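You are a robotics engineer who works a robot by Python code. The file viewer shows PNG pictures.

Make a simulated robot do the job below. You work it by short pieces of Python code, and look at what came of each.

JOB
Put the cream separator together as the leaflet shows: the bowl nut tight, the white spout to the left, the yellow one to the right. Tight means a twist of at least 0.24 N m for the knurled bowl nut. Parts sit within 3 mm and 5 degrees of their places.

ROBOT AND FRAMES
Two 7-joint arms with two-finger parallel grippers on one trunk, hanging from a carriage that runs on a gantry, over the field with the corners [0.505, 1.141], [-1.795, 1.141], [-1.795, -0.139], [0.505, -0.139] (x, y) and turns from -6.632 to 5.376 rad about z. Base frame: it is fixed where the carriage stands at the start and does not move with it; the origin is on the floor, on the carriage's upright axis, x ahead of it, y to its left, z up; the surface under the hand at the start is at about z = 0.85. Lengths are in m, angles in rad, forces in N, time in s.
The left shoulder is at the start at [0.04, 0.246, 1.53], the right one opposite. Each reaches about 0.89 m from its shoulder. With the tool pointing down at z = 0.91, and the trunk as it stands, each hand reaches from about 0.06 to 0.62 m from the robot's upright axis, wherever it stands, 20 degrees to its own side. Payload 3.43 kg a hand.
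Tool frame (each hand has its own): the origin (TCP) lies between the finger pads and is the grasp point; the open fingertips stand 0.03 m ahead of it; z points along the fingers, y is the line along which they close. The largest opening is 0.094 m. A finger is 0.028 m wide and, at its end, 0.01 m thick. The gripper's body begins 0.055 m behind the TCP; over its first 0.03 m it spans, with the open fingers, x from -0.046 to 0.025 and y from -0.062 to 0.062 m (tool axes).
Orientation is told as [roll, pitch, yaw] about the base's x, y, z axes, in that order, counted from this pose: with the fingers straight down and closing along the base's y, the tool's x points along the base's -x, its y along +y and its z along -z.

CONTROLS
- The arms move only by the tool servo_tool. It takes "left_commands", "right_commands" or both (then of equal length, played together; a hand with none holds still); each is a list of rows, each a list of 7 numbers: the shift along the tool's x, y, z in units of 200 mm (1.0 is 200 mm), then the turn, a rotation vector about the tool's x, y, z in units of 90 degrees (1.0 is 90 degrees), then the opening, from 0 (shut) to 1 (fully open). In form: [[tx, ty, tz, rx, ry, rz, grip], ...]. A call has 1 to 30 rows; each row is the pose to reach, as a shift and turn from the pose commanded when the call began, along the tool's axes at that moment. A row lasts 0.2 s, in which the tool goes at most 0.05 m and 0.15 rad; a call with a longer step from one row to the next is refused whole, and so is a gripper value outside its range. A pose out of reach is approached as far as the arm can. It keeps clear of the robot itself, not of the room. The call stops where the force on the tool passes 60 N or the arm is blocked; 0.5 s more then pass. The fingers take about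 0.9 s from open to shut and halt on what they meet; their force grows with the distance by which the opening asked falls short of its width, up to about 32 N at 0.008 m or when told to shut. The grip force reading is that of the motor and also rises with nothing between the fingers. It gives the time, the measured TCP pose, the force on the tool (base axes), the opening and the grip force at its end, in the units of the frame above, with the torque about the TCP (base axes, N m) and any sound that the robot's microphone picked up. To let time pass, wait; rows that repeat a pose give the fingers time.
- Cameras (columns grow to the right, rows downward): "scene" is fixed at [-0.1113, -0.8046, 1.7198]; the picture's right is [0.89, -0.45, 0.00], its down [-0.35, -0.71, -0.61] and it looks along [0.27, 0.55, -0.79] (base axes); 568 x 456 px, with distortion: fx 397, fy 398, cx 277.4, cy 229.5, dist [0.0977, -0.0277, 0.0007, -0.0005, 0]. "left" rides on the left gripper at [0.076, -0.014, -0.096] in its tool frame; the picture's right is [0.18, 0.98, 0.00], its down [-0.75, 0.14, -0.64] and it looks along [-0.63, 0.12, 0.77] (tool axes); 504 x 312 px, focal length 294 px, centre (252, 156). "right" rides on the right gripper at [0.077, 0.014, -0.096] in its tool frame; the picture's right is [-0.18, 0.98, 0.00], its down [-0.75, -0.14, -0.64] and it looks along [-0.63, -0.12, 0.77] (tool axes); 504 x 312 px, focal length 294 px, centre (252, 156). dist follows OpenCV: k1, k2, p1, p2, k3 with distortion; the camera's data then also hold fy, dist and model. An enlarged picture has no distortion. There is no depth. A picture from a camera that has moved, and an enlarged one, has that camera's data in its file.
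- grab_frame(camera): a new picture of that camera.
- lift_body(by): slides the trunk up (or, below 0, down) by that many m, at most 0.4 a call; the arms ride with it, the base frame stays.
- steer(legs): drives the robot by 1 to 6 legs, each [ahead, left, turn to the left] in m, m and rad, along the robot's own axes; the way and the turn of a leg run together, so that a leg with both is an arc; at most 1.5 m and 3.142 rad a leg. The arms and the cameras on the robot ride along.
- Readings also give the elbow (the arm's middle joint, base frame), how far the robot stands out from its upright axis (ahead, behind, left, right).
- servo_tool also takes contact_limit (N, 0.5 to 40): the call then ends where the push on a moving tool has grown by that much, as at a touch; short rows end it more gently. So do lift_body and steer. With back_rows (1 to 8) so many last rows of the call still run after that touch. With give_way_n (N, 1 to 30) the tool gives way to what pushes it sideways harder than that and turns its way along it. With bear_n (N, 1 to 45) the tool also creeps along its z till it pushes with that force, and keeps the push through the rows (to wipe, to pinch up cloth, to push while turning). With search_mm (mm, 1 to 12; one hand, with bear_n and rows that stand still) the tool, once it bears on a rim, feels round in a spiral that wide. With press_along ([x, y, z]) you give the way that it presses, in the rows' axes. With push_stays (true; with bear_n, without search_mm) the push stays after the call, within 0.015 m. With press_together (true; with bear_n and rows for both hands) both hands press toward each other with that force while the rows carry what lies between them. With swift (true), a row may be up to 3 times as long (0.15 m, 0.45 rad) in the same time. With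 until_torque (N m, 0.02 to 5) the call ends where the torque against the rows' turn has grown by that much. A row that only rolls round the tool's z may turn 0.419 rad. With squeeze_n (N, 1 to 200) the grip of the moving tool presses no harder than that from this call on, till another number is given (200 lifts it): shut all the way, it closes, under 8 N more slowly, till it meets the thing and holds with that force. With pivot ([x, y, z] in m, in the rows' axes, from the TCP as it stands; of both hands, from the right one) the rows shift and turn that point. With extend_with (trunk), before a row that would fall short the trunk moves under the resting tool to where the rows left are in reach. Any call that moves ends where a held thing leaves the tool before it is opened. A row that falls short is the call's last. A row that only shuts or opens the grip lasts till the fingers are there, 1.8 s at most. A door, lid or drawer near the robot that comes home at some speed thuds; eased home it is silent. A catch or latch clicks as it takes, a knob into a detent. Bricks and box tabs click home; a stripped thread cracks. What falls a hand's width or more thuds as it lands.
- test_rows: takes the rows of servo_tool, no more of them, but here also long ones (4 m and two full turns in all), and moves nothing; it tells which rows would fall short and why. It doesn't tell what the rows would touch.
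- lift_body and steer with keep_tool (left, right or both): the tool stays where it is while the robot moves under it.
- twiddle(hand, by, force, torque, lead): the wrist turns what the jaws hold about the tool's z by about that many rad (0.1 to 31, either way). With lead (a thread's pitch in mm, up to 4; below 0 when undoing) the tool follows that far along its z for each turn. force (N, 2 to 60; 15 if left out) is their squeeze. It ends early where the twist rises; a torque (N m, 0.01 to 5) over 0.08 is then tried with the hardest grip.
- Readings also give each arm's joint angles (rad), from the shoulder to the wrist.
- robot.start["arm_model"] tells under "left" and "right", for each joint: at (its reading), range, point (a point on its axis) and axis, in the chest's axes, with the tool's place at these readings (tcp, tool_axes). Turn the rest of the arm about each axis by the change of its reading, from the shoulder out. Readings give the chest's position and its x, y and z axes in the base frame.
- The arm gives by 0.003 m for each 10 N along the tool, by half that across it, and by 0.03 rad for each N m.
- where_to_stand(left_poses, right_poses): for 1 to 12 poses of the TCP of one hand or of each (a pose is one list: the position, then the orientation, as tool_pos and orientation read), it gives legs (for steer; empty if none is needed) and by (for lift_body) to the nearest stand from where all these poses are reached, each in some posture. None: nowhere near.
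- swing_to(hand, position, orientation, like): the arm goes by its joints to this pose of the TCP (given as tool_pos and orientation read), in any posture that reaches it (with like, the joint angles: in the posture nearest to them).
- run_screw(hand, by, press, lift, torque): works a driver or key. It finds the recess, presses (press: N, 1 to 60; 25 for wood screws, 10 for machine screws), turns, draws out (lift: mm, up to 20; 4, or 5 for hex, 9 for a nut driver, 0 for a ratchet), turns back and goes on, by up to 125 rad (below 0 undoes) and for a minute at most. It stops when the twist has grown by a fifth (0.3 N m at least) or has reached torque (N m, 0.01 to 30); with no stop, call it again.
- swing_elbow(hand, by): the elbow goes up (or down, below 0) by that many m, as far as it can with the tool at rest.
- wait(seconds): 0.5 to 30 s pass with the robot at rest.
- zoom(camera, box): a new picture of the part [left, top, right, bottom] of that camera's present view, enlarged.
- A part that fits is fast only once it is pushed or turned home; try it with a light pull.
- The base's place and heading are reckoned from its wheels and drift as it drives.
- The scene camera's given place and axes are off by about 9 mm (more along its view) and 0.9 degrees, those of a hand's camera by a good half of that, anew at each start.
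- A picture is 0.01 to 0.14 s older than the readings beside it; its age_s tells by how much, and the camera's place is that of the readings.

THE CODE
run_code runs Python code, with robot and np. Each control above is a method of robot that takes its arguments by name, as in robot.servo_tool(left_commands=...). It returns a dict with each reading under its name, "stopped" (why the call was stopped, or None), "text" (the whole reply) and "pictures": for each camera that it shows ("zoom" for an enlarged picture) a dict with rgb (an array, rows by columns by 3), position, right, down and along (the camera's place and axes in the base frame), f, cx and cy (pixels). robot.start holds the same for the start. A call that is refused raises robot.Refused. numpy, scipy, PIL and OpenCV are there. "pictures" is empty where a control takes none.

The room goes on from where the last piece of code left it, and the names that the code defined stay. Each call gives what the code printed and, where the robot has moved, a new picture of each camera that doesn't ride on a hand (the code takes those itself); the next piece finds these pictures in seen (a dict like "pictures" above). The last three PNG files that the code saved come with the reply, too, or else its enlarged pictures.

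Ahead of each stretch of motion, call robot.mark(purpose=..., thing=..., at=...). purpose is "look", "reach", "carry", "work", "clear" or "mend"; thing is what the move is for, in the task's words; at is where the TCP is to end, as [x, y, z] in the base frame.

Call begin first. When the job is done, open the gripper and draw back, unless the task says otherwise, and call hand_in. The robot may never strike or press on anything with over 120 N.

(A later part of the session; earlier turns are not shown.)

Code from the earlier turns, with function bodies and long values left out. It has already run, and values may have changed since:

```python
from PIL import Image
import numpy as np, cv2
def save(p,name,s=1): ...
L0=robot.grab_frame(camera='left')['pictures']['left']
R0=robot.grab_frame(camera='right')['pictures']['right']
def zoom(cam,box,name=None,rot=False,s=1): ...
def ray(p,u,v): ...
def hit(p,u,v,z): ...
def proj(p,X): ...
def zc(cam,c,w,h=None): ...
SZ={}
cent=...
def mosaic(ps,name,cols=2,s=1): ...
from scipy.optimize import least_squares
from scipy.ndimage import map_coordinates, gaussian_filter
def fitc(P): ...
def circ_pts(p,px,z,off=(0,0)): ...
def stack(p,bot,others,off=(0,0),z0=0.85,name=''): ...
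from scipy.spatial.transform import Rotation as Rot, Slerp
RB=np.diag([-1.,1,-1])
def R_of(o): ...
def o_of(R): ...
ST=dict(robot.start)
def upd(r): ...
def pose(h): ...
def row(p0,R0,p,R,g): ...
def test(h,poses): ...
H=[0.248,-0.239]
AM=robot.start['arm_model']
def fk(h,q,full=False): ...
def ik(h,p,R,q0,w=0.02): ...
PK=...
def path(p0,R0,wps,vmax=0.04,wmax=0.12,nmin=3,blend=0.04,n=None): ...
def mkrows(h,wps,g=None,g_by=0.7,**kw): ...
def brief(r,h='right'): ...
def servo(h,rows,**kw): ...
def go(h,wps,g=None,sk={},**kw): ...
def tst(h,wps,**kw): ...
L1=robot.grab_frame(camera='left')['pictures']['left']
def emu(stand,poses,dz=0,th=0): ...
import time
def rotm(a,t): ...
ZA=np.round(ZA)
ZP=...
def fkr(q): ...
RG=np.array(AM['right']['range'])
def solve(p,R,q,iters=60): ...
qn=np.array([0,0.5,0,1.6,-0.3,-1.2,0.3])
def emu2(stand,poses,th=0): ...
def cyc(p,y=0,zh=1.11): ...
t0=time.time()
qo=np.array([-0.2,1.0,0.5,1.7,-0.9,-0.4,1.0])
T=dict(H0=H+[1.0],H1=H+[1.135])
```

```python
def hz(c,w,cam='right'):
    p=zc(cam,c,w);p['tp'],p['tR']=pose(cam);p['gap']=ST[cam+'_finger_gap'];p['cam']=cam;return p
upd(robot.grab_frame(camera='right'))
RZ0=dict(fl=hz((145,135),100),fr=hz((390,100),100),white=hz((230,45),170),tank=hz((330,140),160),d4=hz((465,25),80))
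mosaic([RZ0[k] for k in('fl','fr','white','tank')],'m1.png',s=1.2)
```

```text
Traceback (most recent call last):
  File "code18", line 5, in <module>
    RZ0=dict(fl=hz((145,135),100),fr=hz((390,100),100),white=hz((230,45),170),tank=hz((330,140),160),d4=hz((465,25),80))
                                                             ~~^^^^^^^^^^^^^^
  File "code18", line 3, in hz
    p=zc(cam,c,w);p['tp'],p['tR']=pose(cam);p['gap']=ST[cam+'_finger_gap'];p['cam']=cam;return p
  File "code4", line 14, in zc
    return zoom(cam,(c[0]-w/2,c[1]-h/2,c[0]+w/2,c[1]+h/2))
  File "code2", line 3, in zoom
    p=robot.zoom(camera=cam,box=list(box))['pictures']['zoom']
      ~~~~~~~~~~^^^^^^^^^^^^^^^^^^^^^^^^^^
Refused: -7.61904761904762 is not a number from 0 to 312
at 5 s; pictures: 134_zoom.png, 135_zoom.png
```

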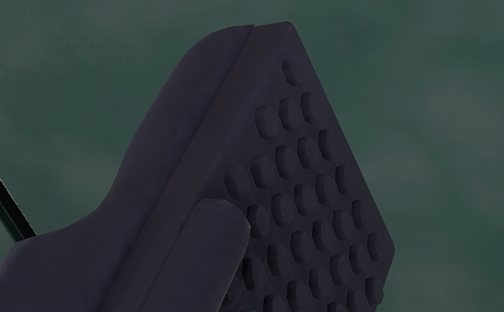

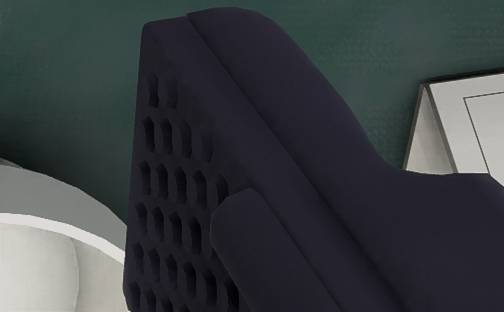

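```python
def zc(cam,c,w,h=None):
    W,Hh=(568,456) if cam=='scene' else (504,312)
    w=min(w,W);h=w*Hh/W
    x=min(max(c[0]-w/2,0),W-w);y=min(max(c[1]-h/2,0),Hh-h)
    return zoom(cam,(float(x),float(y),float(min(x+w,W)),float(min(y+h,Hh))))
RZ0=dict(fl=hz((145,135),100),fr=hz((390,100),100),white=hz((230,45),170),tank=hz((330,140),160),d4=hz((465,25),80))
robot.mark(purpose='reach',thing='bowl base',at=[0.273,-0.134,1.308])
r=upd(robot.lift_body(by=0.08));brief(r)
r=upd(robot.steer(legs=[[-0.04,0.29,0.0]]));brief(r)
print(r['text'])
R1=robot.grab_frame(camera='right')['pictures']['right'];save(R1,'R1.png',2)
```

```text
t 6.0 stop: None | right [0.3122, -0.4245, 1.3085] [0.001, -0.001, 0.002] F [-0.1, 0.5, 0.0] M [0.03, 0.0, -0.04] gap 0.0938 gf 0.0
t 8.2 stop: None | right [0.2747, -0.139, 1.3073] [-0.001, 0.001, 0.008] F [-0.2, -0.2, 0.2] M [-0.02, 0.03, 0.0] gap 0.0938 gf 0.0
clock: 8.2
left_tool_pos: [0.5194, 0.6166, 1.3648]
left_orientation: [-0.024, -0.72, 0.43]
left_force: [0.0, -0.2, -0.8]
left_moment: [0.02, 0.0, -0.01]
left_finger_gap: 0.0938
left_grasp_force: 0.0
left_joint angles: [0.286, 0.391, -0.22, 2.028, 0.422, -1.635, 0.255]
left_elbow: [0.1134, 0.6533, 1.3167]
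right_tool_pos: [0.2747, -0.139, 1.3073]
right_orientation: [-0.001, 0.001, 0.008]
right_force: [-0.2, -0.2, 0.2]
right_moment: [-0.02, 0.03, 0.0]
right_finger_gap: 0.0938
right_grasp_force: 0.0
right_joint angles: [-0.304, 1.806, 0.021, 2.251, -1.206, -0.002, 2.29]
right_elbow: [0.0576, -0.2923, 1.6763]
trunk travel left (down, up): [-0.763, 0.018]
robot x, y, heading: [-0.0381, 0.2849, 0.011]
stands out: [0.613, 0.094, 0.442, 0.655]
chest position: [-0.0414, 0.2837, 1.6106]
chest axes: [[1.0, 0.0063, 0.0], [-0.0063, 1.0, 0.0001], [0.0, -0.0001, 1.0]]
at 8 s; pictures: scene, R1.png
```

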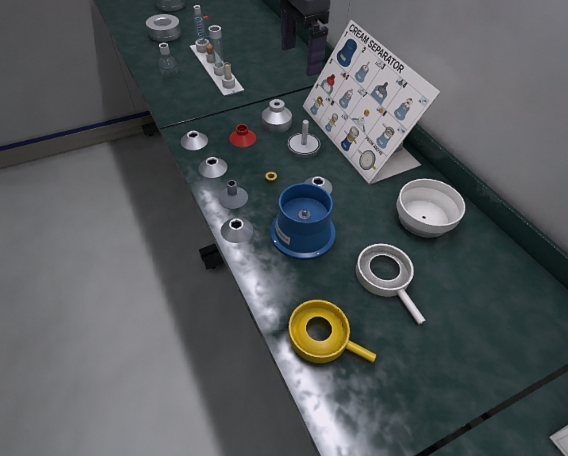

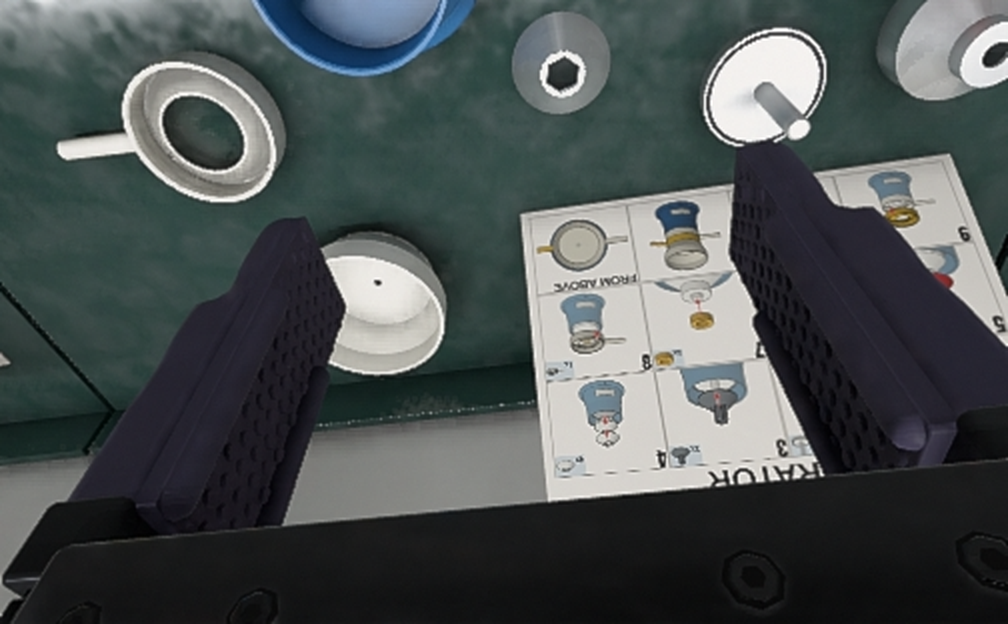

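```python
from PIL import ImageDraw
CAL={'scene':np.zeros(6),'right':np.zeros(6),'left':np.zeros(6)}
def cor(p,d=None):
    if d is None: d=CAL[p.get('cam','scene')]
    M=np.c_[p['right'],p['down'],p['along']]
    U,_,Vt=np.linalg.svd(M);M=U@Vt
    M2=M@Rot.from_rotvec(d[3:]).as_matrix()
    q=dict(p);q['position']=p['position']+M@d[:3];q['right'],q['down'],q['along']=M2.T
    return q
def hits(p,uv,z):
    uv=np.atleast_2d(uv)
    d=p['along']+np.outer((uv[:,0]-p['cx'])/p['f'],p['right'])+np.outer((uv[:,1]-p['cy'])/p['f'],p['down'])
    t=(z-p['position'][2])/d[:,2]
    return p['position']+t[:,None]*d
def cpts(c,z,r,a): return np.c_[c[0]+r*np.cos(a),c[1]+r*np.sin(a),np.full(len(a),z)]
def cres(p,uv,c,z,r):
    P=hits(p,uv,z)[:,:2]-c
    a=np.arctan2(P[:,1],P[:,0])
    q=proj(p,cpts(c,z,r,a));t=proj(p,cpts(c,z,r,a+1e-3))-q;t/=np.linalg.norm(t,axis=1)[:,None]
    return (uv[:,0]-q[:,0])*t[:,1]-(uv[:,1]-q[:,1])*t[:,0]
def sm(p):
    if 'sm' not in p: p['sm']=gaussian_filter(p['rgb'].astype(float),(0.8,0.8,0))
    return p['sm']
def edges(p,c,z,r,a,k,pol,thr=4):
    im=sm(p);pc=cor(p)
    q=proj(pc,cpts(c,z,r,a));t=proj(pc,cpts(c,z,r,a+1e-3))-q;t/=np.linalg.norm(t,axis=1)[:,None]
    n=np.c_[t[:,1],-t[:,0]];o=proj(pc,cpts(c,z,r*1.01,a))-q;n*=np.sign((n*o).sum(1))[:,None]
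    s=np.arange(-k-1,k+1.01,0.25)
    X=q[:,0,None]+n[:,0,None]*s-0.5;Y=q[:,1,None]+n[:,1,None]*s-0.5
    ok=(X.min(1)>1)&(Y.min(1)>1)&(X.max(1)<im.shape[1]-2)&(Y.max(1)<im.shape[0]-2)
    V=np.stack([map_coordinates(im[...,ch],[Y,X],order=1,mode='nearest') for ch in range(3)],-1)
    G=V[:,8:]-V[:,:-8];ss=s[4:-4]
    g=np.linalg.norm(G,axis=2)/np.sqrt(3)
    if pol: g=g*(np.sign(G.sum(2))==pol)
    i=g.argmax(1);gm=g.max(1)
    ok&=(gm>thr)&(i>0)&(i<len(ss)-1)
    off=np.zeros(len(a))
    for j in np.where(ok)[0]:
        lo,hi=max(0,i[j]-5),min(len(ss),i[j]+6);w=np.clip(g[j,lo:hi]-0.6*gm[j],0,None);off[j]=(w*ss[lo:hi]).sum()/w.sum()
    return (q+n*off[:,None])[ok]
def edgefit(p,c,z,r,arc=(0,360),k=6,pol=0,N=120,fixr=False,thr=4):
    """arc: degrees relative to the direction towards the camera"""
    pc=cor(p);c=np.array(c[:2],float)
    a0=np.arctan2(*(pc['position'][:2]-c)[::-1])
    arcs=arc if isinstance(arc[0],(tuple,list)) else [arc]
    a=a0+np.radians(np.concatenate([np.linspace(x,y,max(4,int(N*(y-x)/360)),endpoint=False) for x,y in arcs]))
    for kk in (k,max(2,k/2),2):
        uv=edges(p,c,z,r,a,kk,pol,thr)
        if len(uv)<6: return None
        f=(lambda x:cres(pc,uv,x[:2],z,r)) if fixr else (lambda x:cres(pc,uv,x[:2],z,x[2]))
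        s=least_squares(f,np.r_[c,r],loss='soft_l1' if kk==k else 'cauchy',f_scale=0.7,x_scale=1e-3)
        s=least_squares(f,s.x,loss='cauchy',f_scale=0.6,x_scale=1e-3)
        c=s.x[:2];r=r if fixr else s.x[2]
    e=cres(pc,uv,c,z,r);ok=np.abs(e)<1.2
    return dict(p=p,uv=uv[ok],c=c,z=z,r=r,rms=np.sqrt((e[ok]**2).mean()),n=int(ok.sum()),N=len(a))
def overlay(p,fits=(),circles=(),pts=None,s=1,gamma=1):
    rgb=(255*(p['rgb']/255.)**gamma).astype(np.uint8)
    im=Image.fromarray(rgb).resize((int(p['rgb'].shape[1]*s),int(p['rgb'].shape[0]*s)),Image.LANCZOS);d=ImageDraw.Draw(im)
    for f in fits:
        if f is None: continue
        for u,v in f['uv']*s: d.ellipse([u-1,v-1,u+0.5,v+0.5],fill=(0,255,0))
    for c,z,r in circles:
        for u,v in proj(cor(p),cpts(c,z,r,np.linspace(0,2*np.pi,90)))*s: d.ellipse([u-1,v-1,u+0.5,v+0.5],fill=(255,0,255))
    if pts is not None:
        for u,v in np.array(pts)*s: d.line([u-4,v,u+4,v],fill=(0,255,255));d.line([u,v-4,u,v+4],fill=(0,255,255))
    return np.array(im)
ZT=0.85
POS=dict(base=[0.4207,0.0696],hood=[0.3977,0.2205],red=[0.2605,0.2002],dist=[0.1269,-0.0342],d1=[0.1103,0.2571],d2=[0.1198,0.1116],d3=[0.0899,-0.1504],d4=[0.3714,-0.1084],house=[0.2483,-0.2393],white=[0.3691,-0.4418],yellow=[0.1413,-0.5096],tank=[0.5804,-0.3449],nut=[0.2617,-0.0136])
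POS={k:np.array(v) for k,v in POS.items()}
# feature: [height, radius]
FT={'base.top':[0.016,0.0526],'base.gin':[0.016,0.0468],'hood.top':[0.077,0.0242],'hood.hole':[0.077,0.0098],'hood.bot':[0,0.0508],
'red.bot':[0,0.0447],'red.top':[0.041,0.0193],'disc.bot':[0,0.0447],'disc.top':[0.026,0.019],'dist.hole':[0.0605,0.0099],'dist.bot':[0.001,0.0436],
'house.out':[0.1255,0.0666],'house.wash':[0.0785,0.0159],'white.top':[0.031,0.0667],'white.hole':[0.024,0.0371],'yellow.top':[0.03,0.0668],'yellow.hole':[0.0235,0.0292],'tank.top':[0.0665,0.0825],'nut.hole':[0.013,0.009]}
def kind(k): return 'disc' if k in('d1','d2','d3','d4') else k
OBS=[]
def trace(p,part,feat,add=True,c=None,**kw):
    h,r=FT[kind(part)+'.'+feat]
    f=edgefit(p,POS[part] if c is None else c,ZT+h,r,**kw)
    if f is None: print(part,feat,'none');return None
    f['part']=part;f['feat']=kind(part)+'.'+feat
    print(f"{part}.{feat} c={f['c'].round(4)} r={f['r']:.4f} rms={f['rms']:.2f} n={f['n']}/{f['N']}")
    if add: OBS.append(f)
    return f
SZ['tank']=zc('scene',cent['tank'],95)
for k in SZ: SZ[k]['cam']='scene'
ov={}
def tr(k,lst): 
    ov[k]=overlay(SZ[k],[trace(SZ[k],k,f,**kw) for f,kw in lst])
tr('base',[('top',dict(arc=[(60,165),(195,300)],pol=-1,k=3)),('gin',dict(arc=(-165,165),pol=-1,k=4))])
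tr('hood',[('top',dict(pol=-1)),('hole',dict(pol=1)),('bot',dict(arc=(-80,80),pol=-1))])
tr('red',[('bot',dict(arc=(-120,120))),('top',dict(pol=-1,k=3))])
for k in('d1','d2','d3'): tr(k,[('bot',dict(arc=(-120,120))),('top',dict(pol=-1,k=3))])
tr('d4',[('top',dict(pol=-1,k=3))])
tr('dist',[('hole',dict(pol=1)),('bot',dict(arc=(-120,120),k=3))])
tr('house',[('out',dict(pol=-1,k=3)),('wash',dict(pol=-1,k=3))])
tr('white',[('top',dict(pol=-1,k=3)),('hole',dict(pol=1,k=3))])
tr('yellow',[('top',dict(pol=-1,k=3)),('hole',dict(pol=1,k=3))])
tr('nut',[('hole',dict(pol=1,k=8))])
ov['tank']=overlay(SZ['tank'],[trace(SZ['tank'],'tank','top',pol=-1,k=4)])
mosaic([ov[k] for k in('base','hood','red','d1','d2','d3')],'m1.png',cols=3,s=0.9)
mosaic([ov[k] for k in('d4','dist','house','white','nut','tank')],'m2.png',cols=3,s=0.9)
```

```text
base.top c=[0.4208 0.0692] r=0.0527 rms=0.53 n=64/70
base.gin c=[0.421  0.0692] r=0.0468 rms=0.61 n=107/110
hood.top c=[0.3984 0.2199] r=0.0244 rms=0.32 n=120/120
hood.hole c=[0.3984 0.2199] r=0.0099 rms=0.15 n=120/120
hood.bot c=[0.3977 0.2194] r=0.0504 rms=0.32 n=45/53
red.bot c=[0.2604 0.2003] r=0.0448 rms=0.49 n=80/80
red.top c=[0.2606 0.1998] r=0.0194 rms=0.24 n=120/120
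d1.bot c=[0.1099 0.2571] r=0.0447 rms=0.48 n=79/80
d1.top c=[0.1103 0.2577] r=0.0192 rms=0.46 n=117/120
d2.bot c=[0.1196 0.1112] r=0.0448 rms=0.49 n=80/80
d2.top c=[0.1199 0.1115] r=0.0191 rms=0.45 n=116/120
d3.bot c=[ 0.0899 -0.1504] r=0.0448 rms=0.41 n=74/80
d3.top c=[ 0.0901 -0.1504] r=0.0190 rms=0.37 n=120/120
d4.top c=[ 0.3716 -0.1087] r=0.0190 rms=0.44 n=107/120
dist.hole c=[ 0.1275 -0.035 ] r=0.0099 rms=0.14 n=120/120
dist.bot c=[ 0.1269 -0.0345] r=0.0438 rms=0.51 n=73/80
house.out c=[ 0.2498 -0.2403] r=0.0672 rms=0.48 n=111/120
house.wash c=[ 0.2489 -0.2405] r=0.0160 rms=0.28 n=117/120
white.top c=[ 0.3691 -0.4423] r=0.0672 rms=0.40 n=120/120
white.hole c=[ 0.369  -0.4423] r=0.0370 rms=0.22 n=120/120
yellow.top c=[ 0.1408 -0.5088] r=0.0675 rms=0.29 n=120/120
yellow.hole c=[ 0.1405 -0.5091] r=0.0290 rms=0.13 n=120/120
nut.hole c=[ 0.2615 -0.0142] r=0.0099 rms=0.34 n=120/120
tank.top c=[ 0.5803 -0.3439] r=0.0836 rms=0.65 n=116/120
at 8 s; pictures: m1.png, m2.png
```

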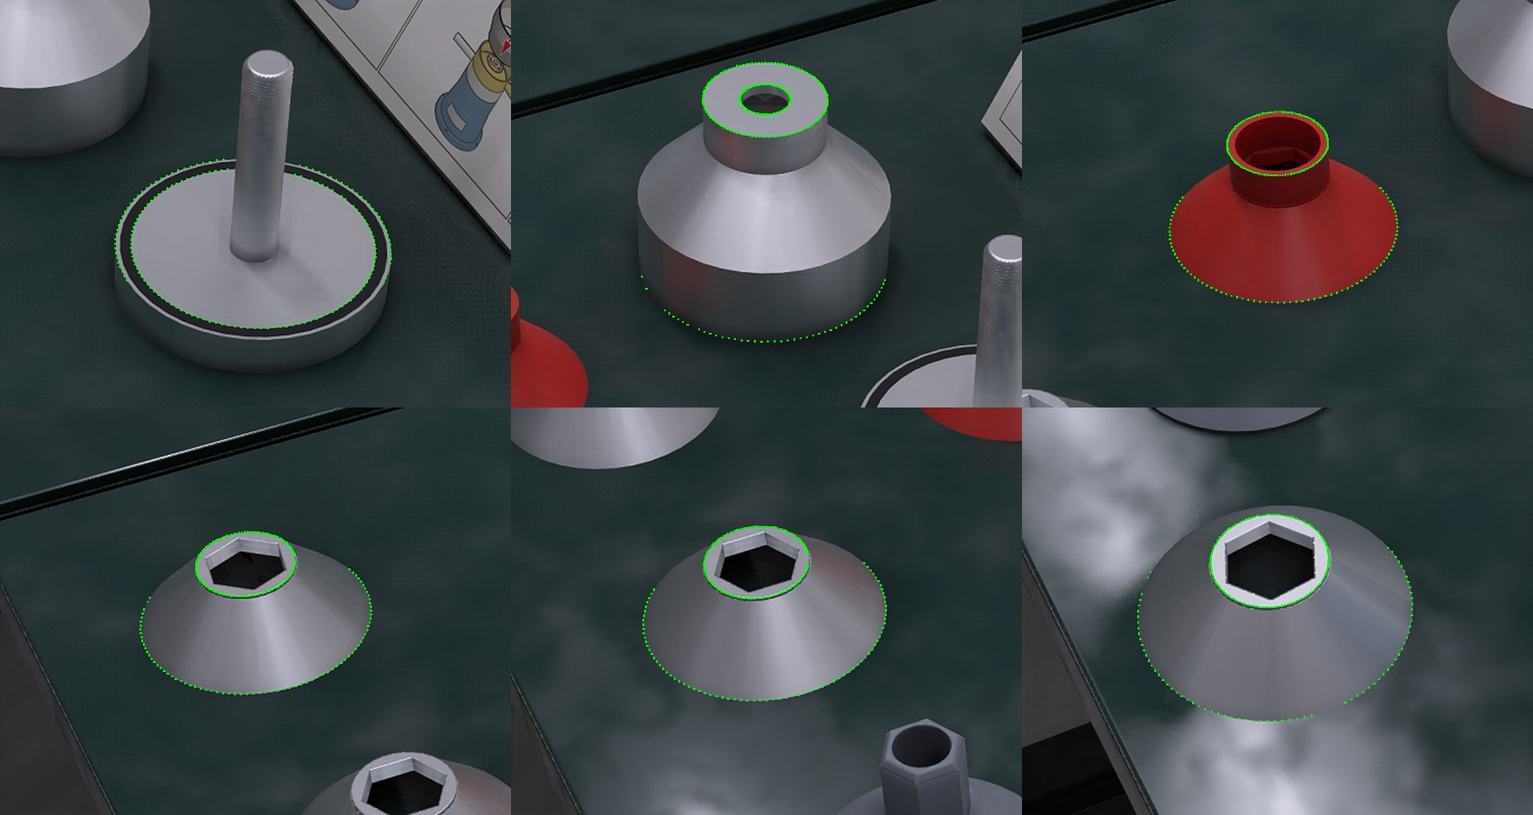

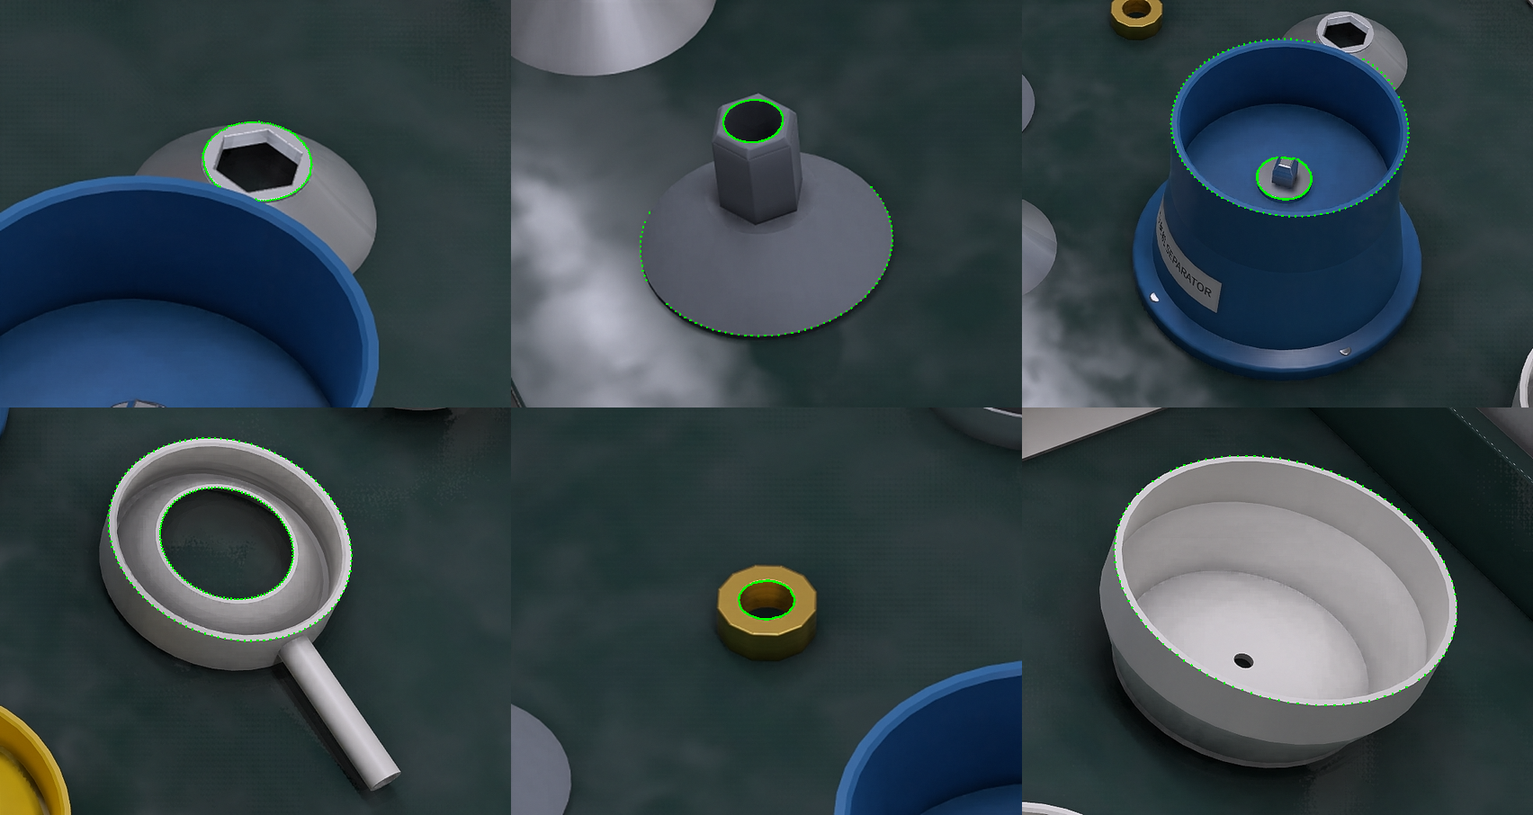

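```python
VIEW=[0]
def cur(cam='right'):
    r=robot.grab_frame(camera=cam);upd(r);p=r['pictures'][cam];p['cam']=cam
    if cam!='scene': p['tp'],p['tR']=pose(cam);p['gap']=ST[cam+'_finger_gap'];p['view']=ST['clock']
    return p
def look(X,rad,cam='right',full=None,minw=None):
    full=full or cur(cam)
    pc=cor(full);X=np.array(X,float)
    pts=proj(pc,cpts(X[:2],X[2],rad,np.linspace(0,6.28,24)))
    W,Hh=(568,456) if cam=='scene' else (504,312)
    lo=np.clip(pts.min(0),0,[W,Hh]);hi=np.clip(pts.max(0),0,[W,Hh])
    w=max((hi-lo)[0],(hi-lo)[1]*W/Hh,minw or W/6)
    p=zc(cam,(lo+hi)/2,w);p['cam']=cam
    for k in('tp','tR','gap','view'):
        if k in full:p[k]=full[k]
    return p
F=cur()
V1={k:look(list(POS[k])+[ZT+h],r,full=F) for k,h,r in [('base',0.016,0.075),('d4',0.01,0.06),('white',0.03,0.085),('hood',0.05,0.07),('house',0.125,0.08),('tank',0.06,0.1)]}
mosaic([overlay(V1[k],circles=[(POS[k],ZT+v[0],v[1]) for f,v in FT.items() if f.startswith(kind(k))]) for k in V1],'m1.png',cols=3)
# rectify the leaflet's "from above" panel
zl=zoom('right',(250,85,345,150));Image.fromarray(zl['rgb'][::-1,::-1]).resize((1008,624),Image.LANCZOS).save('z1.png')
print(F['position'],F['tp'],F['tR'].T@(F['position']-F['tp']),F['tR'].T@F['right'],F['tR'].T@F['down'],F['tR'].T@F['along'])
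```

```text
[ 0.198  -0.1254  1.4044] [ 0.2747 -0.139   1.3073] [ 0.07668581  0.01411613 -0.09703753] [-1.87165285e-01  9.82334256e-01 -3.69499224e-04] [-0.75373786 -0.14378103 -0.6414106 ] [-0.63012333 -0.11977142  0.76729042]
at 8 s; pictures: m1.png, z1.png
```

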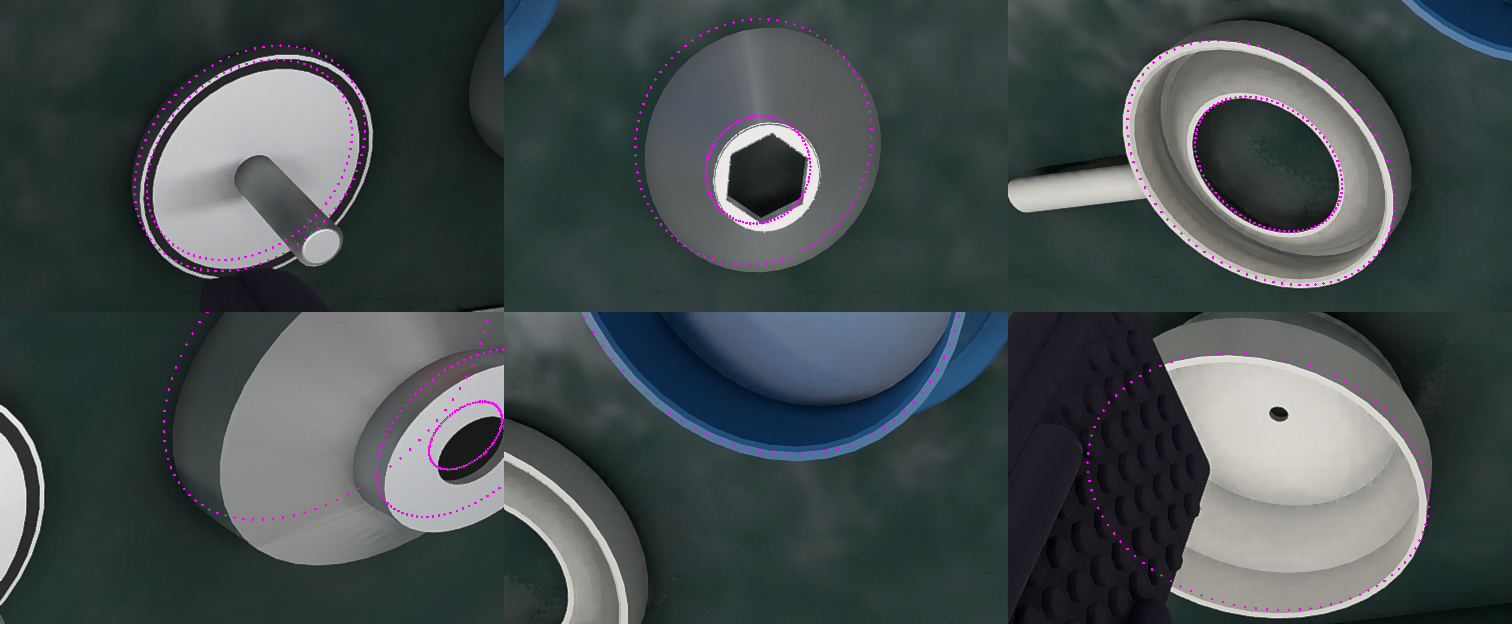

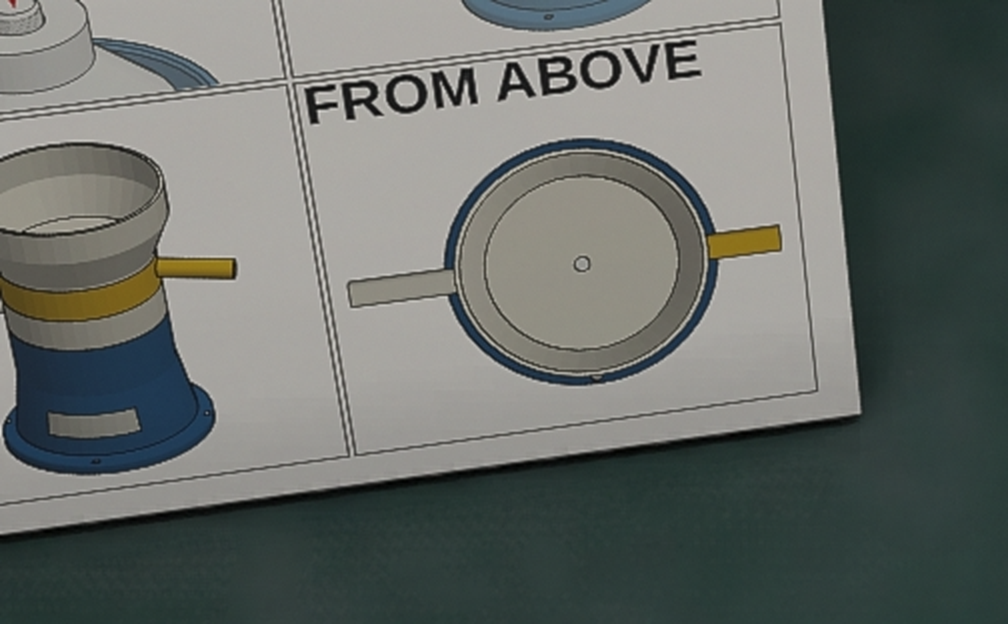

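```python
def rel(p,tp,o):
    R=R_of(o);print((R.T@(p['position']-np.array(tp))).round(4),(R.T@p['right']).round(4),(R.T@p['down']).round(4),(R.T@p['along']).round(4))
s0=robot.start
rel(L0,s0['left_tool_pos'],s0['left_orientation']);rel(L1,[0.4511, 0.0493, 1.2209],[0.003, -0.297, -0.002])
rel(R0,s0['right_tool_pos'],s0['right_orientation']);rel(F,ST['right_tool_pos'],ST['right_orientation'])
Lc=cur('left');rel(Lc,ST['left_tool_pos'],ST['left_orientation'])
print(robot.grab_frame(camera='right')['text'])
def coarse(p,c,circs,rng=20):
    """circs: (z,r,arc,pol); returns the centre with best edge response"""
    pc=cor(p);im=sm(p);c=np.array(c[:2],float)
    gy,gx=np.gradient(gaussian_filter(im,(0.8,0.8,0)),axis=(0,1))
    sh=np.arange(-rng,rng+1);SX,SY=np.meshgrid(sh,sh);sc=np.zeros(SX.shape)
    a0=np.arctan2(*(pc['position'][:2]-c)[::-1])
    for z,r,arc,pol in circs:
        arcs=arc if isinstance(arc[0],(tuple,list)) else [arc]
        a=a0+np.radians(np.concatenate([np.arange(x,y,6.) for x,y in arcs]))
        q=proj(pc,cpts(c,z,r,a));t=proj(pc,cpts(c,z,r,a+1e-3))-q;t/=np.linalg.norm(t,axis=1)[:,None]
        n=np.c_[t[:,1],-t[:,0]];n*=np.sign((n*(proj(pc,cpts(c,z,r*1.01,a))-q)).sum(1))[:,None]
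        for (u,v),nn in zip(q,n):
            X=(u+SX).astype(int);Y=(v+SY).astype(int);ok=(X>=0)&(Y>=0)&(X<im.shape[1])&(Y<im.shape[0])
            X=np.clip(X,0,im.shape[1]-1);Y=np.clip(Y,0,im.shape[0]-1)
            G=gx[Y,X]*nn[0]+gy[Y,X]*nn[1];g=np.linalg.norm(G,axis=-1)
            if pol:g*=np.sign(G.sum(-1))==pol
            sc+=np.sqrt(g)*ok
    i=np.unravel_index(sc.argmax(),sc.shape);z=circs[0][0]
    q=proj(pc,np.r_[c,z])[0]
    return hits(pc,q+[SX[i],SY[i]],z)[0,:2]
def auto(p,part,specs,rng=20,add=True,c=None,dz=0):
    cs=[(ZT+dz+FT[kind(part)+'.'+f][0],FT[kind(part)+'.'+f][1],kw.get('arc',(0,360)),kw.get('pol',0)) for f,kw in specs]
    c=coarse(p,POS[part] if c is None else c,cs,rng)
    return [trace(p,part,f,add=add,c=c,**{'k':3,**kw}) for f,kw in specs]
o=[]
o.append(overlay(V1['base'],auto(V1['base'],'base',[('gin',dict(pol=-1)),('top',dict(pol=-1,arc=[(60,130),(230,300)]))])))
o.append(overlay(V1['d4'],auto(V1['d4'],'d4',[('bot',dict(pol=-1)),('top',dict(pol=-1))])))
o.append(overlay(V1['white'],auto(V1['white'],'white',[('top',dict(pol=-1)),('hole',dict(pol=1))])))
o.append(overlay(V1['hood'],auto(V1['hood'],'hood',[('top',dict(pol=-1)),('hole',dict(pol=1))])))
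o.append(overlay(V1['house'],auto(V1['house'],'house',[('out',dict(pol=-1,fixr=True))])))
o.append(overlay(V1['tank'],auto(V1['tank'],'tank',[('top',dict(pol=-1))])))
mosaic(o,'m1.png',cols=3)
```

```text
[ 0.078  -0.0171 -0.0964] [ 1.854e-01  9.827e-01 -5.000e-04] [-0.7526  0.1417 -0.6431] [-0.632   0.1196  0.7657]
[ 0.0792 -0.0161 -0.0959] [1.846e-01 9.829e-01 4.000e-04] [-0.7525  0.1417 -0.6432] [-0.6322  0.1185  0.7657]
[ 0.0769  0.0154 -0.0965] [-0.1866  0.9825  0.002 ] [-0.7537 -0.1418 -0.6417] [-0.6302 -0.1212  0.7669]
[ 0.0767  0.0141 -0.097 ] [-1.872e-01  9.823e-01 -4.000e-04] [-0.7537 -0.1438 -0.6414] [-0.6301 -0.1198  0.7673]
[ 0.0772 -0.0157 -0.0966] [ 0.1831  0.9831 -0.0014] [-0.755   0.1398 -0.6406] [-0.6297  0.1183  0.7678]
taken
base.gin c=[0.4256 0.073 ] r=0.0473 rms=0.18 n=112/120
base.top c=[0.4256 0.073 ] r=0.0532 rms=0.25 n=45/46
d4.bot c=[ 0.3748 -0.1053] r=0.0447 rms=0.19 n=120/120
d4.top c=[ 0.3749 -0.1056] r=0.0189 rms=0.29 n=102/120
white.top c=[ 0.3696 -0.4438] r=0.0675 rms=0.33 n=120/120
white.hole c=[ 0.3695 -0.4437] r=0.0370 rms=0.20 n=120/120
hood.top c=[0.4028 0.2247] r=0.0247 rms=0.19 n=71/120
hood.hole c=[0.4029 0.2247] r=0.0099 rms=0.11 n=90/120
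house.out c=[ 0.2508 -0.239 ] r=0.0666 rms=0.32 n=49/120
tank.top c=[ 0.5838 -0.3485] r=0.0843 rms=0.40 n=75/120
at 8 s; pictures: m1.png
```

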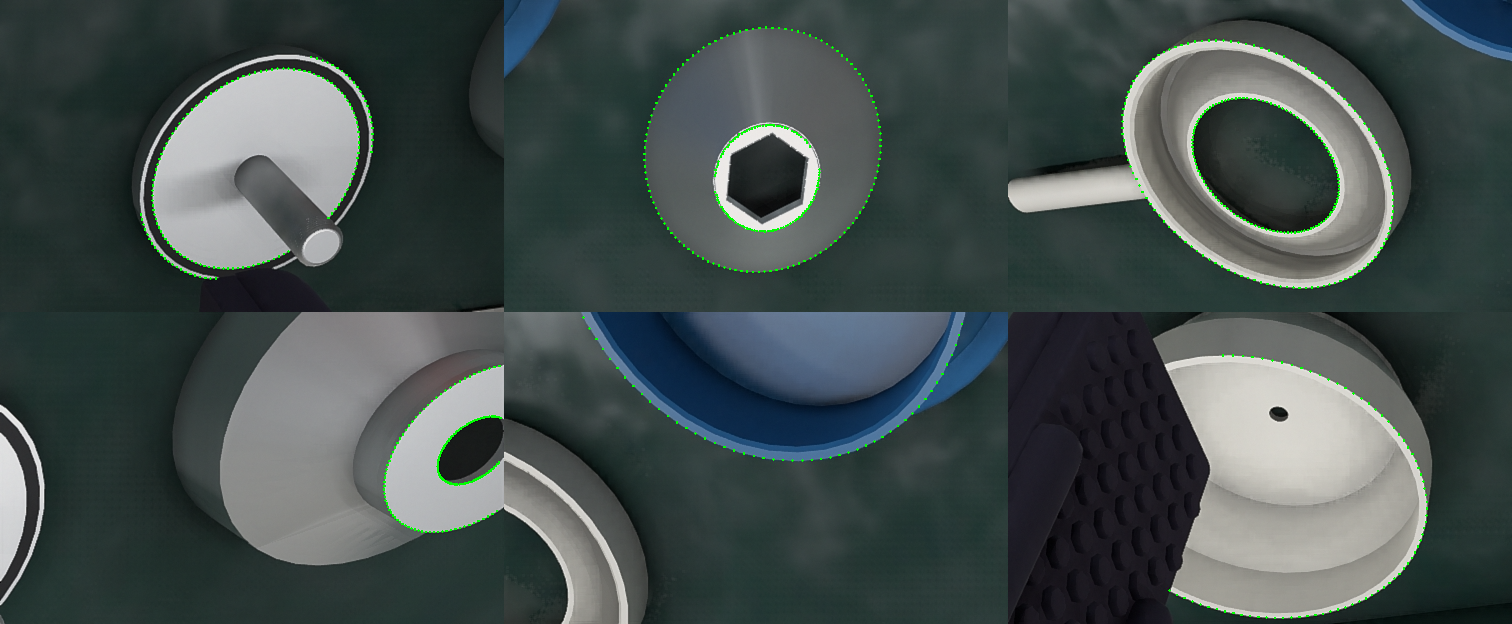

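```python
CO=np.array([0.0768,0.0146,-0.0966])   # nominal camera place in tool frame (mean of readings)
CM=np.c_[[-0.1869,0.9824,0.0008],[-0.7537,-0.1428,-0.6415],[-0.6301,-0.1205,0.7671]]
U,_,Vt=np.linalg.svd(CM);CM=U@Vt
def toolcam(p):
    q=dict(p);q['position']=CO.copy();q['right'],q['down'],q['along']=CM.T;q['cam']='right';return q
g=ST['right_finger_gap']
tips=np.array([[0.014,-g/2,0.03],[-0.014,-g/2,0.03],[0.014,g/2,0.03],[-0.014,g/2,0.03]])
print(proj(toolcam(F),tips))
FZ=[hz((160,130),84),hz((372,98),110)]
mosaic([overlay(p,pts=proj(toolcam(p),tips),s=2,gamma=0.5) for p in FZ],'m1.png',cols=1)
```

```text
[[152.98950277 104.8421686 ]
 [173.29104299 148.74394349]
 [348.36458305  70.85611157]
 [347.27854883 122.04214538]]
at 8 s; pictures: m1.png
```

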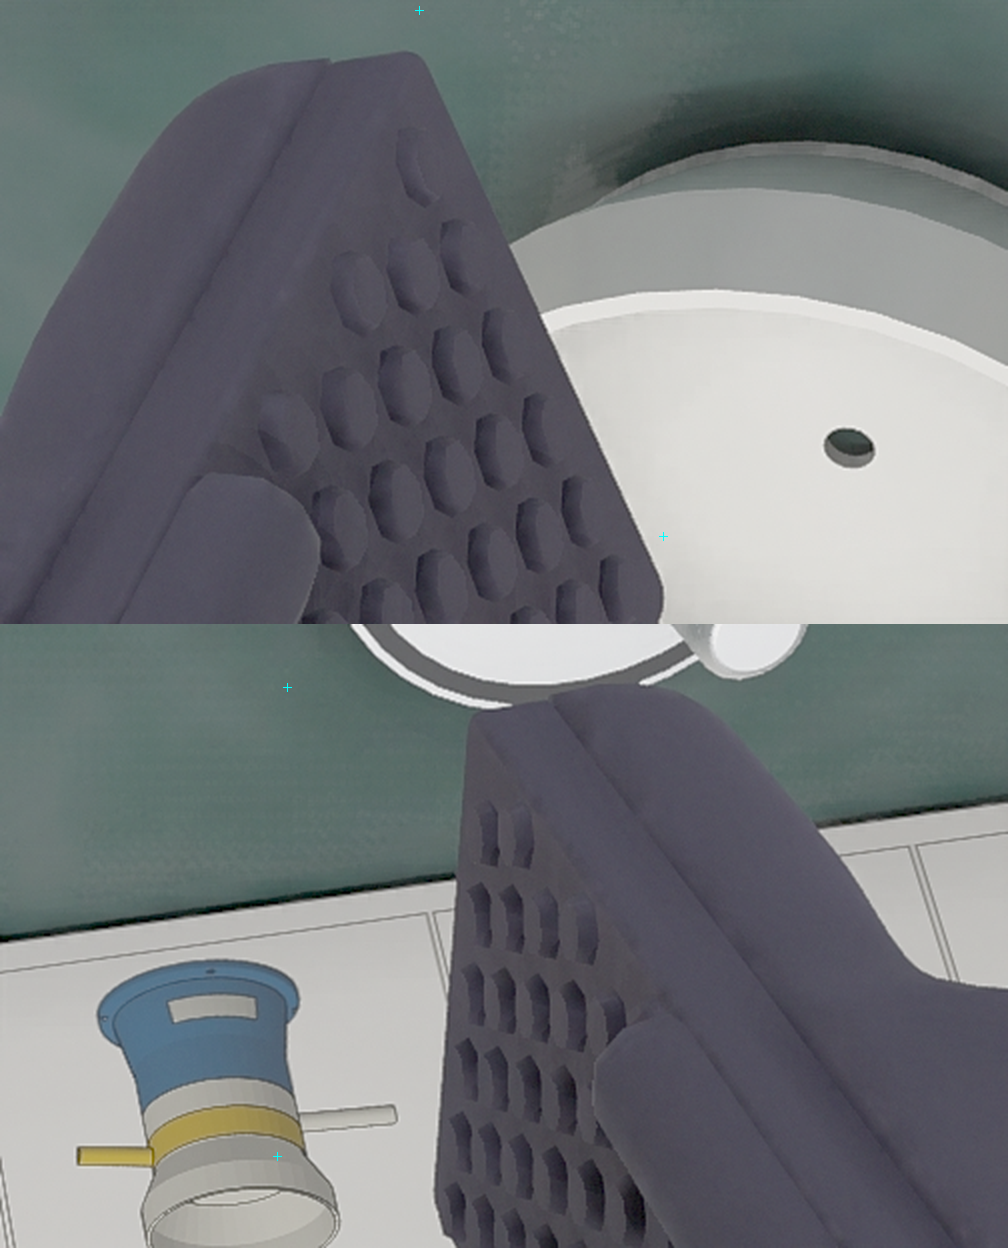

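```python
def chest():
    return np.array(ST['chest position']),np.array(ST['chest axes']).T
def solve_w(p,yaw,q0):
    c,A=chest();A=Rot.from_euler('z',0.0063).as_matrix()
    return solve(A.T@(np.array(p)-c),A.T@R_of([0,0,yaw]),np.array(q0))
S1=cur('scene')
def und(p,u,v):
    K=np.array([[p['f'],0,p['cx']],[0,p['fy'],p['cy']],[0,0,1]])
    x=cv2.undistortPoints(np.array([[[u,v]]],float),K,p['dist'])[0,0]
    return p['along']+x[0]*p['right']+x[1]*p['down']
d=und(S1,440,92);print('leaflet top',S1['position']+d*(-0.167-S1['position'][1])/d[1])
tgt=[0.405,0.068,1.04]
qt,e=solve_w(tgt,0,[0.5,0.5,-0.8,1.2,-1.0,-0.8,1.5]);print(qt.round(2),e)
q0=np.array(ST['right_joint angles']);c,_=chest()
for s in np.linspace(0,1,7):
    P,R,pts,_=fkr(q0+(qt-q0)*s);print((P+c).round(3),o_of(R).round(2),(pts[3]+c).round(2))
print(tst('right',[(tgt,0)]))
```

```text
leaflet top [ 0.67521154 -0.167       1.11048224]
[ 0.88  0.61 -1.46  1.35 -1.12 -0.47  2.17] 3.550087676310893e-05
[ 0.271 -0.141  1.308] [ 0.  0. -0.] [ 0.05 -0.29  1.68]
[ 0.281 -0.16   1.257] [ 0.09 -0.02 -0.2 ] [ 0.03 -0.3   1.61]
[ 0.292 -0.146  1.193] [ 0.16  0.01 -0.32] [ 0.03 -0.29  1.54]
[ 0.307 -0.101  1.131] [ 0.2   0.06 -0.35] [ 0.06 -0.27  1.48]
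[ 0.33  -0.04   1.081] [ 0.2   0.09 -0.29] [ 0.11 -0.23  1.44]
[0.36  0.021 1.05 ] [ 0.13  0.07 -0.17] [ 0.17 -0.19  1.42]
[0.404 0.065 1.04 ] [ 0.   -0.   -0.01] [ 0.23 -0.13  1.42]
(13, 'right hand would fall short: row 7, 8, 9, 10, 11, 12, 13 (row 7: joint 1, 2 at its end (1 is at the shoulder); short by 0.024 m and 0.0 rad; another posture of the arm reaches the last pose; with extend_with the robot looks for a place from which the rows are in reach)')
at 8 s; pictures: scene
```

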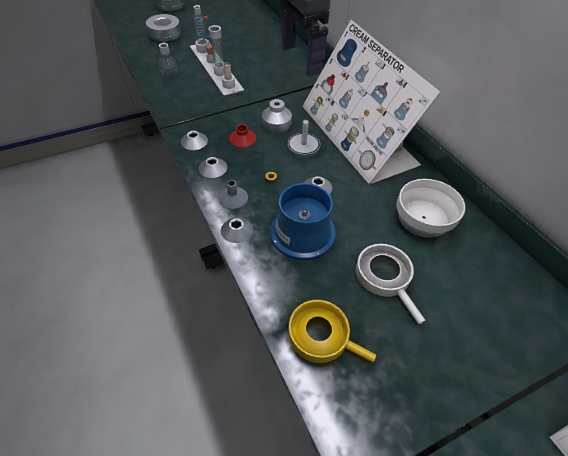

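```python
robot.mark(purpose='reach',thing='bowl base',at=tgt)
r=upd(robot.swing_to(hand='right',position=tgt,orientation=[0,0,0],like=[0.6,0.5,-0.9,1.3,-1.1,-0.75,1.75]));brief(r);print(r['right_joint angles'],r['right_elbow'],r['chest position'])
F=cur();save(F,'R1.png',2)
rel(F,ST['right_tool_pos'],ST['right_orientation'])
```

```text
t 11.4 stop: None | right [0.4048, 0.0684, 1.0398] [0.001, 0.002, 0.0] F [0.8, -0.2, -0.5] M [-0.01, 0.0, 0.01] gap 0.0938 gf 0.1
[0.637, 0.557, -1.03, 1.306, -1.262, -0.7, 1.995] [0.1952, -0.1174, 1.3755] [-0.0415, 0.2841, 1.6104]
[ 0.076   0.0149 -0.0978] [-0.1844  0.9829  0.0032] [-0.753  -0.1393 -0.643 ] [-0.6316 -0.1211  0.7657]
at 11 s; pictures: scene, R1.png
```

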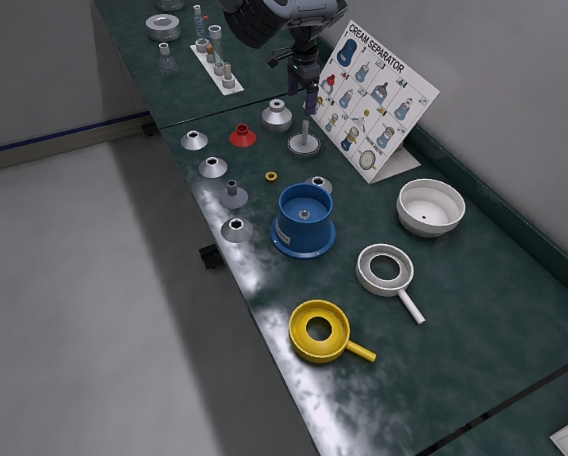

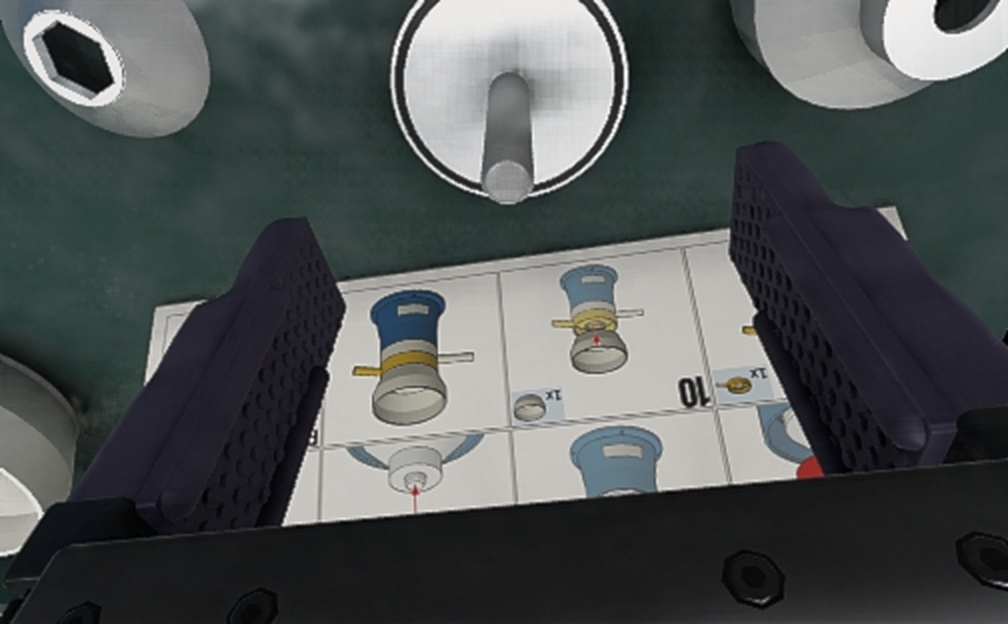

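```python
V2={k:look(list(POS[k])+[ZT+h],r,full=F) for k,h,r in [('base',0.016,0.07),('d4',0.015,0.06),('hood',0.06,0.06)]}
V2['stud']=look(list(POS['base']+[0.003,0.003])+[0.95],0.018,full=F)
o=[]
o.append(overlay(V2['base'],auto(V2['base'],'base',[('gin',dict(pol=-1,arc=(-165,165))),('top',dict(pol=-1,arc=[(70,160),(200,290)]))])))
o.append(overlay(V2['d4'],auto(V2['d4'],'d4',[('bot',dict(pol=-1,arc=(-110,110))),('top',dict(pol=-1))],rng=30)))
o.append(overlay(V2['hood'],auto(V2['hood'],'hood',[('top',dict(pol=-1)),('hole',dict(pol=1))],rng=30)))
o.append(V2['stud']['rgb'])
mosaic(o,'m1.png',cols=2,s=1.3)
S=cur('scene');zs=look([0.405,0.068,1.0],0.06,'scene',full=S)
Image.fromarray(overlay(zs,pts=proj(cor(zs),pose('right')[0]+tips@pose('right')[1].T),s=2,gamma=0.6)).save('z1.png')
```

```text
base.gin c=[0.4238 0.0671] r=0.0480 rms=0.23 n=83/110
base.top c=[0.4238 0.0672] r=0.0541 rms=0.18 n=60/60
d4.bot c=[ 0.3729 -0.1127] r=0.0452 rms=0.20 n=37/73
d4.top c=[ 0.3728 -0.1132] r=0.0192 rms=0.31 n=117/120
hood top none
hood.hole c=[0.4004 0.2221] r=0.0103 rms=0.09 n=58/120
at 11 s; pictures: m1.png, z1.png
```

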